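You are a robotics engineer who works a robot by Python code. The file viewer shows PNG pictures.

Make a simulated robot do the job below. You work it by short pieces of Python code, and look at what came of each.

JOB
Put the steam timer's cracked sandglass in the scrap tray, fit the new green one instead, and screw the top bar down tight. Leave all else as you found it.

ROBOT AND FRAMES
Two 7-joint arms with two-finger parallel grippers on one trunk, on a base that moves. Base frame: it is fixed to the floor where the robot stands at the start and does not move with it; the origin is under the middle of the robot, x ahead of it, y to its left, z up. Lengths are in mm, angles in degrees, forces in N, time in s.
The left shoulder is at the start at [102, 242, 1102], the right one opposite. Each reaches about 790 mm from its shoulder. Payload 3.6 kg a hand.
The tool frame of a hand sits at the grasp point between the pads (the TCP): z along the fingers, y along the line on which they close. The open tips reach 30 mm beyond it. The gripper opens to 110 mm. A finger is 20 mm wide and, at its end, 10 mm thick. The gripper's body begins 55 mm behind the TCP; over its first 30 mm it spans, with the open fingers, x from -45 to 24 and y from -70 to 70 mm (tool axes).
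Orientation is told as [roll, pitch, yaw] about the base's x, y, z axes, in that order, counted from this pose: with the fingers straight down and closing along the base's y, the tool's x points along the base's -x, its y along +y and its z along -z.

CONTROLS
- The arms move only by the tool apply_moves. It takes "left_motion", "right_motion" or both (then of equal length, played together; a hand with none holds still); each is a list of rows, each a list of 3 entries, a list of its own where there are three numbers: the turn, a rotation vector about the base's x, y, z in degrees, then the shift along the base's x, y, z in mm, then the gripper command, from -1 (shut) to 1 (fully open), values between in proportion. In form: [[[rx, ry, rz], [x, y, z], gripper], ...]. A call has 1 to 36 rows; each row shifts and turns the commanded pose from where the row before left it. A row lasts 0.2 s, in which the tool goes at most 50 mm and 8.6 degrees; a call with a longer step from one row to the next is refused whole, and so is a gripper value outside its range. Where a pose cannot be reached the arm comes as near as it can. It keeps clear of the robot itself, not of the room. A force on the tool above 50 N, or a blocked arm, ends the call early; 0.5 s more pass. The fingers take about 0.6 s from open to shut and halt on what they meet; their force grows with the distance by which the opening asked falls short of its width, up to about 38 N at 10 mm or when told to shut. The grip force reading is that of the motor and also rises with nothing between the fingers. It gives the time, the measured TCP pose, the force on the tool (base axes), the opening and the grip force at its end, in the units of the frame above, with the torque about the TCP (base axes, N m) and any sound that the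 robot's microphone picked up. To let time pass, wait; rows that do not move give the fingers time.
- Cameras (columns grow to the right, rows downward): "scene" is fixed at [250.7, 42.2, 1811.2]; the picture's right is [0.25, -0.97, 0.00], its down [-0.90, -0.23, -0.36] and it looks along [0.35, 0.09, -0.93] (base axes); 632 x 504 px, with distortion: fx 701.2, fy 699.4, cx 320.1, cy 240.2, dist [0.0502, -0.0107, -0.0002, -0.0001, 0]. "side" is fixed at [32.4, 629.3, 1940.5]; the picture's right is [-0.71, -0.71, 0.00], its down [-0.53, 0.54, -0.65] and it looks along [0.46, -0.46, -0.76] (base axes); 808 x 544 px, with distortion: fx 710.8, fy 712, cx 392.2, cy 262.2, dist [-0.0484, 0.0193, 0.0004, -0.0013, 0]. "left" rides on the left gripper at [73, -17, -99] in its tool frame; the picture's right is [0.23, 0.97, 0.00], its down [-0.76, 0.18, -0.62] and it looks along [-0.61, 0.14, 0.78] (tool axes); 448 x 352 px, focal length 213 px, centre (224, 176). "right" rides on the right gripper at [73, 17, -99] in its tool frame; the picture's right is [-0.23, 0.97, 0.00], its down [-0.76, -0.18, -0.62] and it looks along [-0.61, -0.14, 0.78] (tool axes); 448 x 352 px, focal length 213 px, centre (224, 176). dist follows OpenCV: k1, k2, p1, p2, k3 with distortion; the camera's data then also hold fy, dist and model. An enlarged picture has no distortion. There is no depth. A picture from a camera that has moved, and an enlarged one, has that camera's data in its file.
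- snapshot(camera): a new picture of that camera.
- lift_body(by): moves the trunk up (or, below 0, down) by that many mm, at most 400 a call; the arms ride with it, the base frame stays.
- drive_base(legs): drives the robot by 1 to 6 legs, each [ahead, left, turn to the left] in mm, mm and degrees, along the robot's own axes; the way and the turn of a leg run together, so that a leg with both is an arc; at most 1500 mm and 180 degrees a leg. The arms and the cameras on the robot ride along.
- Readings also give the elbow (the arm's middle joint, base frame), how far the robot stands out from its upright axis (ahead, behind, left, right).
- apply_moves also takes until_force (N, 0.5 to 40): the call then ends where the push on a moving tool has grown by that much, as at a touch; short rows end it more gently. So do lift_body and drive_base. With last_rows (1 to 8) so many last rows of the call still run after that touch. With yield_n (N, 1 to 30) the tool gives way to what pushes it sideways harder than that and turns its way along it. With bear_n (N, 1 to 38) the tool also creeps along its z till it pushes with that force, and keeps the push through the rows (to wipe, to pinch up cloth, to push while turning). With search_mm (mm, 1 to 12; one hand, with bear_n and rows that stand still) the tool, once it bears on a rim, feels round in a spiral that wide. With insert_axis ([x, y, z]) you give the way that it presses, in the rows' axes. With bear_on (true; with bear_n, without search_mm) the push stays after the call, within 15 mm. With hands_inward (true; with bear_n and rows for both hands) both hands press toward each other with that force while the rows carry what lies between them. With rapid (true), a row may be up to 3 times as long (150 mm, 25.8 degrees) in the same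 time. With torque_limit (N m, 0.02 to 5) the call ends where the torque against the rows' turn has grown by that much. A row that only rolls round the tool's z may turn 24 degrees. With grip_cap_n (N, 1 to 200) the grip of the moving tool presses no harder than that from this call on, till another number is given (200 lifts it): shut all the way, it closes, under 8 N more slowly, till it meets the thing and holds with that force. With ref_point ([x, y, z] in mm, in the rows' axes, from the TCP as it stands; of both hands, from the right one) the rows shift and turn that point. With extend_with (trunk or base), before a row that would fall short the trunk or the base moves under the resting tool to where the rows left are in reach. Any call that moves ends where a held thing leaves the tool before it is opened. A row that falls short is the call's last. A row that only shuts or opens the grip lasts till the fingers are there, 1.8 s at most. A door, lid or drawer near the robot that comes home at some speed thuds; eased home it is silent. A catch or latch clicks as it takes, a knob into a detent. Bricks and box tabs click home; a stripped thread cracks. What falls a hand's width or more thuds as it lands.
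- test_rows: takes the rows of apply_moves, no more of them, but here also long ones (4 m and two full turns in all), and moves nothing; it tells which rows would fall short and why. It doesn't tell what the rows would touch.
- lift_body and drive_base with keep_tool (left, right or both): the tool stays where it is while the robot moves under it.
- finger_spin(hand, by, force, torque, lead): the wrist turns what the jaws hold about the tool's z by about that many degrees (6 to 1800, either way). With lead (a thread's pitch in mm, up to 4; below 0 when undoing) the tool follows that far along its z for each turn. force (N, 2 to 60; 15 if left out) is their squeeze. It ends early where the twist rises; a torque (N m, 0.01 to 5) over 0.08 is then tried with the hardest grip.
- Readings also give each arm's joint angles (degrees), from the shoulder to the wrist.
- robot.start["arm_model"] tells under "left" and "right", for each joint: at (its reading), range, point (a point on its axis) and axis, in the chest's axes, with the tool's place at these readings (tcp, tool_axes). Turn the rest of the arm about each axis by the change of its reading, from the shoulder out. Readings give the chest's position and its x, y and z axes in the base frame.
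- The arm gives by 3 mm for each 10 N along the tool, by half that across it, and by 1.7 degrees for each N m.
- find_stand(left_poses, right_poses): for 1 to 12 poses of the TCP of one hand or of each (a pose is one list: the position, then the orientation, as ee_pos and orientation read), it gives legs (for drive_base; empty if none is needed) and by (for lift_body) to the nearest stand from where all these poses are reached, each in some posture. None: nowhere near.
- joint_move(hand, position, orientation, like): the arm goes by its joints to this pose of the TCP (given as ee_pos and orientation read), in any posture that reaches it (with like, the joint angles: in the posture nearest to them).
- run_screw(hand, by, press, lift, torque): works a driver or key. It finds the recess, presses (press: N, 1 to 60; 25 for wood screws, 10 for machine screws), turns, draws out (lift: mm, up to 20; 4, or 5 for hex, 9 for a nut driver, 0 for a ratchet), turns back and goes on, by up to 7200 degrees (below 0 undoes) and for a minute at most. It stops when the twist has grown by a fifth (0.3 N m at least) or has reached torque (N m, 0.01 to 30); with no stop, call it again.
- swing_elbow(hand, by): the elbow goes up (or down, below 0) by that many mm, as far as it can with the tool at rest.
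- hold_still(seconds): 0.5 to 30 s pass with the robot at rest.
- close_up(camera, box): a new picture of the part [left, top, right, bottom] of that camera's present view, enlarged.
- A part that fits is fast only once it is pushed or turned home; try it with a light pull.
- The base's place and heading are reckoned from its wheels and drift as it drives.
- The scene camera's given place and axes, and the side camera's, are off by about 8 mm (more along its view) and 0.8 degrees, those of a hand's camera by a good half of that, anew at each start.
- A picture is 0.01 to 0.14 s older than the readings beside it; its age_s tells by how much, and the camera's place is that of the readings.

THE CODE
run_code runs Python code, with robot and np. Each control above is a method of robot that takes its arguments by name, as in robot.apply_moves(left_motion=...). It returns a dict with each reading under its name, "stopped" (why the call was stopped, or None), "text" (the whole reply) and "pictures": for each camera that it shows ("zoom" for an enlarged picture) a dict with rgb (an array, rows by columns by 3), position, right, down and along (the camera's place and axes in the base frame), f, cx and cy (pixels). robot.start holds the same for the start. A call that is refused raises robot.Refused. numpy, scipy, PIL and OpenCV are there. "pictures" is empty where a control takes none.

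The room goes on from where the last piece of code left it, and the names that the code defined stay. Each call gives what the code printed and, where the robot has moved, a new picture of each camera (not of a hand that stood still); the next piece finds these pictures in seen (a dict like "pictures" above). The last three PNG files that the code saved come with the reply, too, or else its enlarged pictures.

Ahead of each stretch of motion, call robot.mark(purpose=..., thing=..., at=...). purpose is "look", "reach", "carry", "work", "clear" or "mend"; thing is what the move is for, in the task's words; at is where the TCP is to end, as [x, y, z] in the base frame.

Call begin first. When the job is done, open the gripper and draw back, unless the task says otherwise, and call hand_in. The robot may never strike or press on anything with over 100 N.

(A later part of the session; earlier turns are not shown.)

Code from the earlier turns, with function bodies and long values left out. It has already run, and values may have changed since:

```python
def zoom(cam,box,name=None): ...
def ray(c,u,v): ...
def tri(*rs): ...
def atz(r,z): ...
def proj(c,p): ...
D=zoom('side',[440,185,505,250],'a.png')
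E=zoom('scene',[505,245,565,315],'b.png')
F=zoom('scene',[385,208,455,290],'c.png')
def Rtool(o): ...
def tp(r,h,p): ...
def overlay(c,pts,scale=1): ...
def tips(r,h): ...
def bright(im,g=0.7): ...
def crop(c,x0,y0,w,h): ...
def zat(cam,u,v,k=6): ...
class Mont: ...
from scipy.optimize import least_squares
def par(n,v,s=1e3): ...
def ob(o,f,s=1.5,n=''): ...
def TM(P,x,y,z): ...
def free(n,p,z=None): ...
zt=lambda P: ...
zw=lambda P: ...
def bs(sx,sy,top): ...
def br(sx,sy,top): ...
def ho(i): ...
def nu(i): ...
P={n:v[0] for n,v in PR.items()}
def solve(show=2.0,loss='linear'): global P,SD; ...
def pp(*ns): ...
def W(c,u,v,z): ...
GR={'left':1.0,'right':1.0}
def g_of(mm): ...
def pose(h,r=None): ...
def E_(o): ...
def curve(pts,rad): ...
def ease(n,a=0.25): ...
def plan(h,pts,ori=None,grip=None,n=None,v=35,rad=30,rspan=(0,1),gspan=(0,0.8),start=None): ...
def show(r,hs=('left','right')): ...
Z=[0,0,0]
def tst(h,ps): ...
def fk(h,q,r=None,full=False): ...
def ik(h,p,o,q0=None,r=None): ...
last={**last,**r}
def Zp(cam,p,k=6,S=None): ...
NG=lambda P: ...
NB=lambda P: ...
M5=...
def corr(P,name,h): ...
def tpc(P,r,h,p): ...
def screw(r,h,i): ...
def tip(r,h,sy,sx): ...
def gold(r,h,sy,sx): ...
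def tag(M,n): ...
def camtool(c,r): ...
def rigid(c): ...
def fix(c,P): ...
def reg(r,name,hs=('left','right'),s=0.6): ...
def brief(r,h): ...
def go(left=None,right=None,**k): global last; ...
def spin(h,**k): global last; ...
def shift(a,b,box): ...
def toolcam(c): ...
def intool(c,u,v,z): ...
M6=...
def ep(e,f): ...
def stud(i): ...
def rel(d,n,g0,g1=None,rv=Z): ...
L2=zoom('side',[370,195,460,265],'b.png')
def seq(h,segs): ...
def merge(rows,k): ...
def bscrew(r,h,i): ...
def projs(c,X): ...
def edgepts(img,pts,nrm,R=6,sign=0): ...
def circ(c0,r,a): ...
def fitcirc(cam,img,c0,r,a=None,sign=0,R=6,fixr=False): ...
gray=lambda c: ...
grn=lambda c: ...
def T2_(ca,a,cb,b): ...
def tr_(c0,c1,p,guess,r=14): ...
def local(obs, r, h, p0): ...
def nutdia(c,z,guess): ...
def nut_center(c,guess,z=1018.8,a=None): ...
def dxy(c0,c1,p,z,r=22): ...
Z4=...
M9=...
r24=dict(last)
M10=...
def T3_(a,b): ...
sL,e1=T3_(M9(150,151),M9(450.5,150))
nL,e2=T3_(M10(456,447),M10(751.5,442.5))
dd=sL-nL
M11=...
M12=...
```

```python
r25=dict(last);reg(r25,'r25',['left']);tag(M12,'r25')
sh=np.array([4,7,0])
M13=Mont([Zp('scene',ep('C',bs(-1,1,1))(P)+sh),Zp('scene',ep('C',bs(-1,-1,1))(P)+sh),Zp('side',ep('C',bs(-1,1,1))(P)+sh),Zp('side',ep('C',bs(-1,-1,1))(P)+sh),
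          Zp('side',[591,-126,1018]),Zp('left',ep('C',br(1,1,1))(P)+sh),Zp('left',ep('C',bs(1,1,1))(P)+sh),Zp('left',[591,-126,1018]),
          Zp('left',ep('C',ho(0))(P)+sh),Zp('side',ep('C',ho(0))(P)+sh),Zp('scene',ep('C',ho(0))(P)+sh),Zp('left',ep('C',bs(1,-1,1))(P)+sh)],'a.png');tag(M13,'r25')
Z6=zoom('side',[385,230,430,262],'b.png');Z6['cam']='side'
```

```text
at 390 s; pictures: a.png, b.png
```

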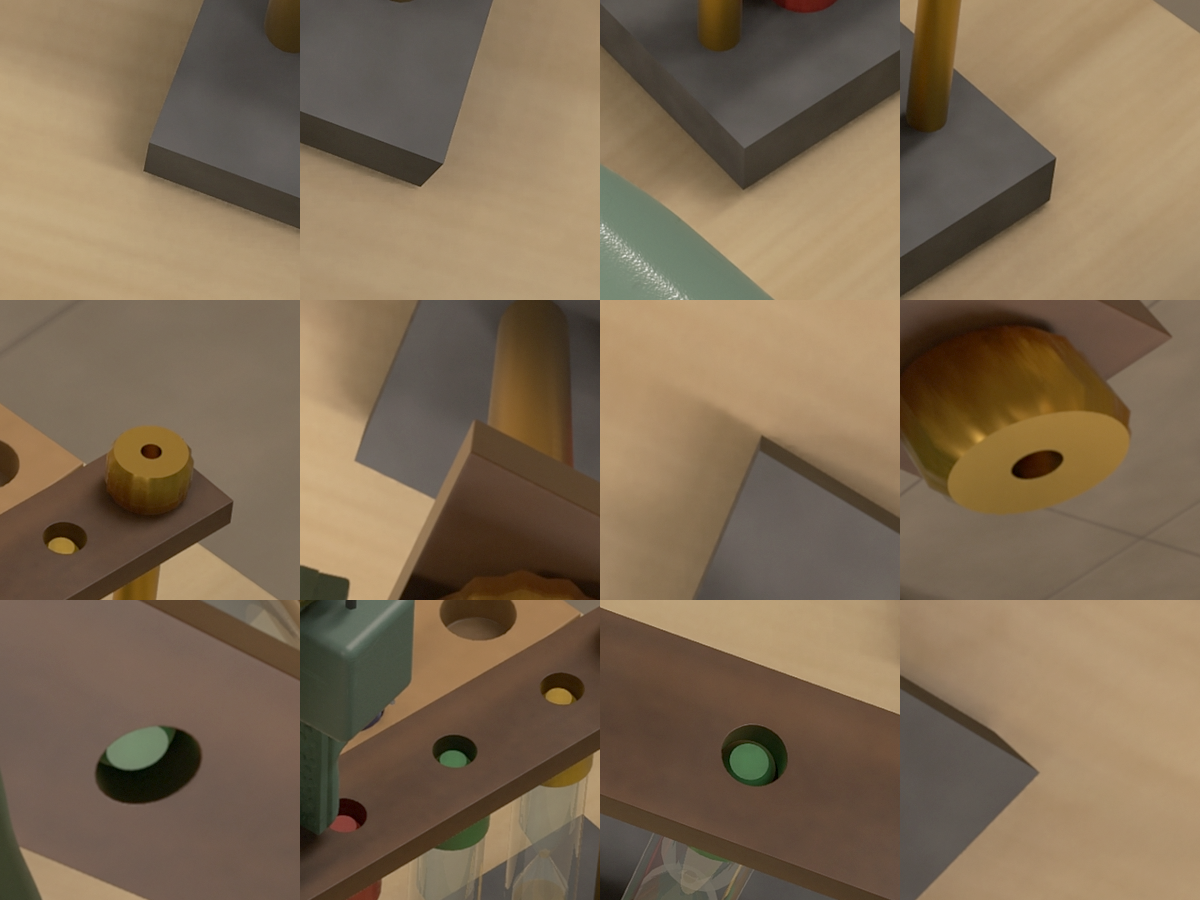

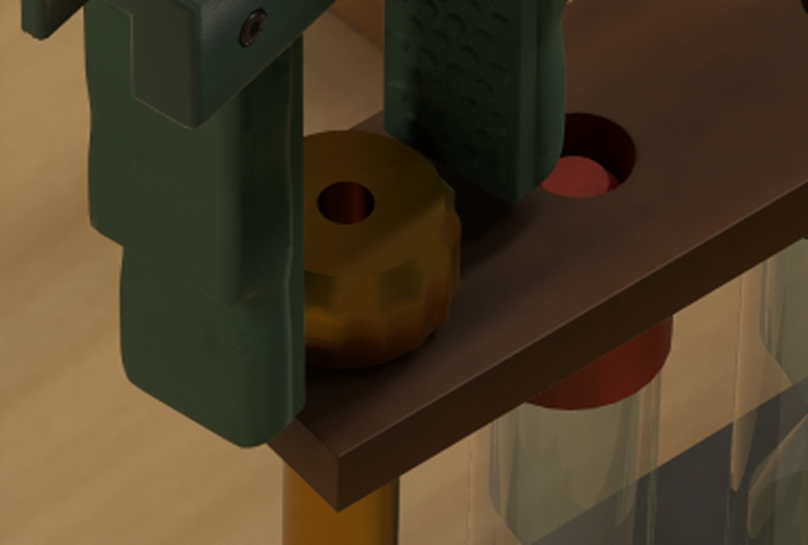

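```python
def timerfit(obs,nutobs,r=None,h=None):
    ks=['tx','ty','tyaw']+([f"_{r['rd']}{h}{k}{i}" for k in 'tr' for i in range(3)] if r else [])
    def res(x):
        Q=dict(P);Q.update(zip(ks,x[1:]));o=[]
        for (c,u,v),f in obs: o+=list(proj(fix(c,Q),f(Q))-[u,v])
        for c,u,v in nutobs: o+=list(proj(fix(c,Q),TM(Q,0,Q['npi'],x[0]))-[u,v])
        return np.r_[o,x[4:]/np.array([.7]*3+[.12]*3)[:len(x)-4]]
    s=least_squares(res,np.r_[1018,P['tx'],P['ty'],P['tyaw'],np.zeros(len(ks)-3)]);print(s.x,np.round(s.fun,1))
base_=[(M13(150,142),bs(-1,1,1)),(M13(144,171),bs(-1,1,0)),(M13(443,163),bs(-1,-1,1)),(M13(420,186),bs(-1,-1,0)),(M13(744,147),bs(-1,1,1)),(M13(744,189),bs(-1,1,0)),(M13(1055.5,158),bs(-1,-1,1)),(M13(1050,200),bs(-1,-1,0)),(M13(151,451.5),nu(-1)),(M12(1014.5,132.5),nu(-1))]
timerfit(base_,[(Z6,346,202.5)])
timerfit(base_+[(M13(761,447),bs(1,1,1)),(M13(355,460),bs(-1,1,1)),(M13(1039,773),bs(1,-1,1)),(M13(1037.5,464),nu(-1))],[M12(718.5,154.5),M12(100.5,102)],r25,'left')
print('before undoing')
timerfit([(M6(751,459),bs(-1,1,1)),(M6(745,487),bs(-1,1,0)),(M6(1054,453),bs(-1,-1,1)),(M6(1031,476),bs(-1,-1,0)),(M6(156,751),bs(-1,1,1)),(M6(156,793),bs(-1,1,0)),(M6(453,749),bs(-1,-1,1)),(M6(447,791),bs(-1,-1,0)),(M6(758,747),stud(-1))],[(L2,351.5,354)])
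print(T3_((F,266.5,109.5),M5(751,749)))
```

```text
[1018.48  599.6   -47.88   -6.95] [-0.1 -0.1  0.3 -0.5  0.3  0.3  0.7  0.5  0.1  1.3 -0.9  0.7  0.2 -0.2
 -0.8  0.1  0.2 -0.3 -0.1 -0.1  0.1  0. ]
[1018.81  599.61  -47.9    -6.98   -0.74    0.74   -0.65    0.14    0.03
    0.11] [-0.1 -0.3  0.4 -0.7  0.3  0.4  0.7  0.6 -0.   1.2 -1.   0.6  0.2 -0.2
 -0.7  0.2  0.3 -0.3 -0.  -0.  -1.2  2.5  0.2 -2.7 -0.2 -1.4  0.1  1.
  0.1 -0.6  0.4 -0.2 -1.1  1.1 -0.9  1.1  0.2  0.9]
before undoing
[1018.91  596.66  -55.09   -5.75] [ 0.6 -0.3  0.5 -0.2  0.3  0.1 -0.1  0.1  0.5  1.1 -0.9  0.4  0.2  0.
 -0.5  0.4 -0.2 -0.4  0.5  0. ]
(array([ 606.31,   23.01, 1018.9 ]), [0.048149572034699904, 0.04814957203451356])
at 390 s; pictures: none, as the robot has not moved
```

```python
GR['left']=g_of(last['left_opening'])
robot.mark(purpose='clear',thing='left thumb nut',at=[560,185,1105])
p=np.array(last['left_ee_pos'])
rows=plan('left',[p+[0,0,42],[560,185,1105]],None,g_of(90),rad=22,gspan=(0.15,0.9))
t1=robot.test_rows(left_motion=rows)['text'];print(len(rows),t1)
if 'every row' in t1: go(left=rows)
F1=zoom('scene',[365,180,565,345],'a.png');F1['cam']='scene'
F2=zoom('side',[370,165,520,325],'b.png');F2['cam']='side'
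M14=Mont([Zp('scene',[609,29.5,1018.6]),Zp('side',[609,29.5,1018.6]),Zp('scene',[590.2,-125.3,1018.6]),Zp('side',[590.2,-125.3,1018.6])],'c.png')
```

```text
8 every row is in reach
clock: 392.1
left_ee_pos: [560.5, 184.5, 1104.8]
left_orientation: [0.5, -0.5, -173.6]
left_contact_force: [0.1, -1.1, 0.8]
left_torque: [0.0, -0.01, -0.02]
left_opening: 89.9
left_grasp_force: 0.0
left_joint angles: [130.6, 41.4, -89.6, 102.8, 161.5, -128.9, -62.8]
left_elbow: [414.6, 425.7, 1219.3]
left joints allow a turn about the tool's z of: [110.0, -260.0]
at 392 s; pictures: scene, left, side, a.png, b.png, c.png
```

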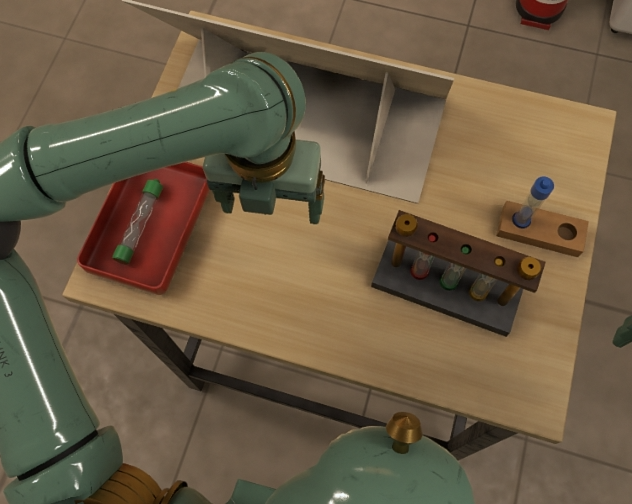

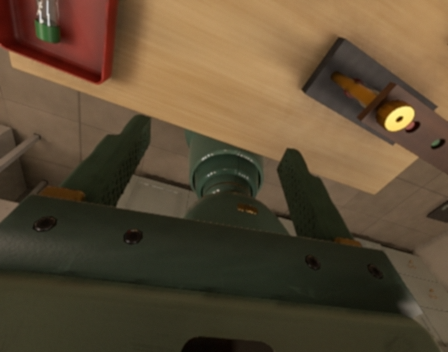

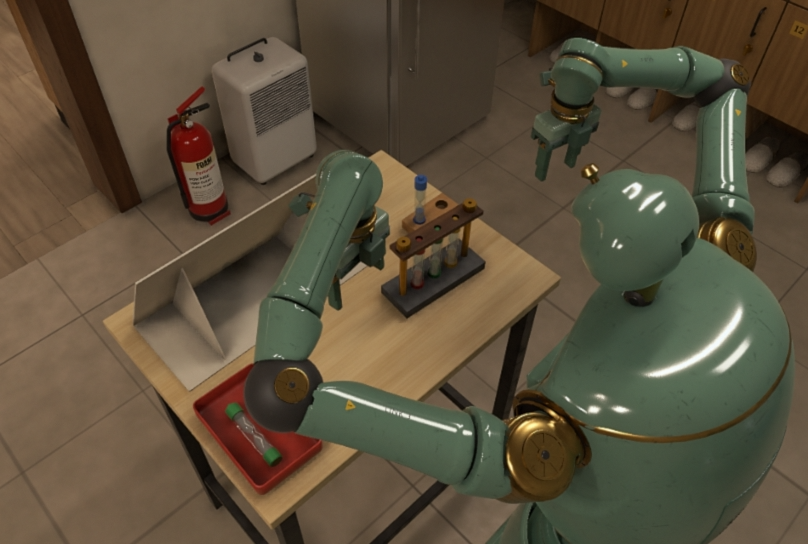

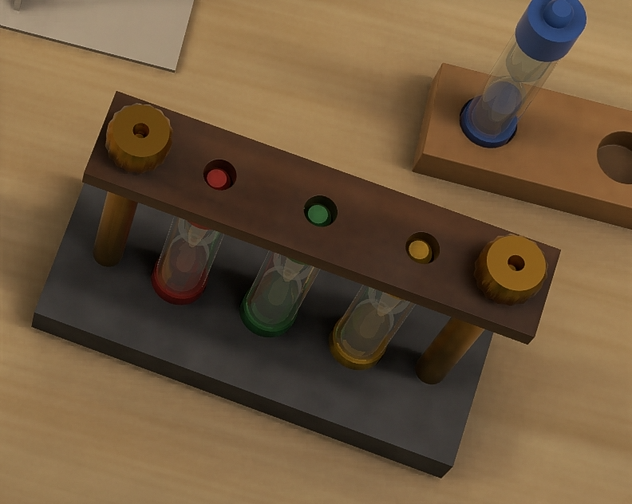

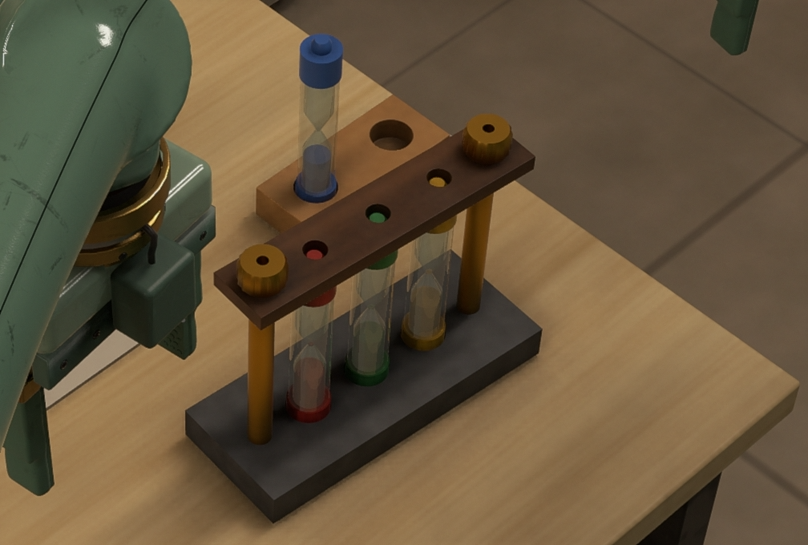

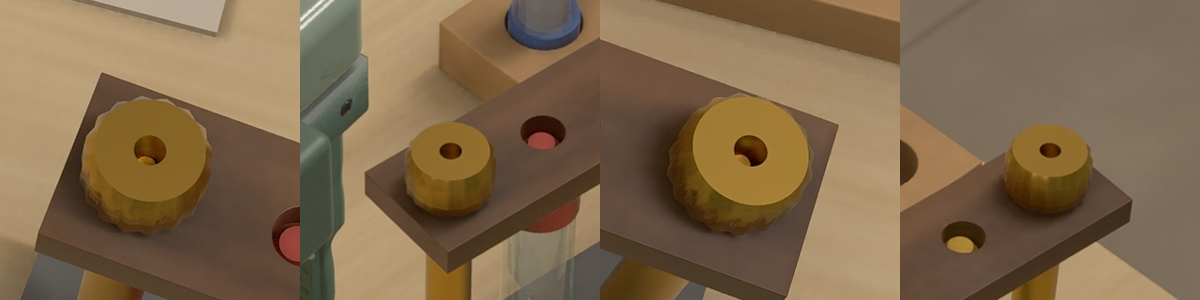

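```python
print('left',T3_(M14(149.5,150.5),M14(450.5,150.5)),'start 1018.90')
print('right',T3_(M14(750.5,151),M14(1050.5,150)),'start 1018.55')
```

```text
left (array([ 608.94,   29.7 , 1018.81]), [0.082571216243688, 0.08257121624376684]) start 1018.90
right (array([ 589.96, -125.14, 1018.99]), [0.023532682404402663, 0.023532682404217426]) start 1018.55
at 392 s; pictures: none, as the robot has not moved
```

Request:
hand_in()

```text
Handed in.
```

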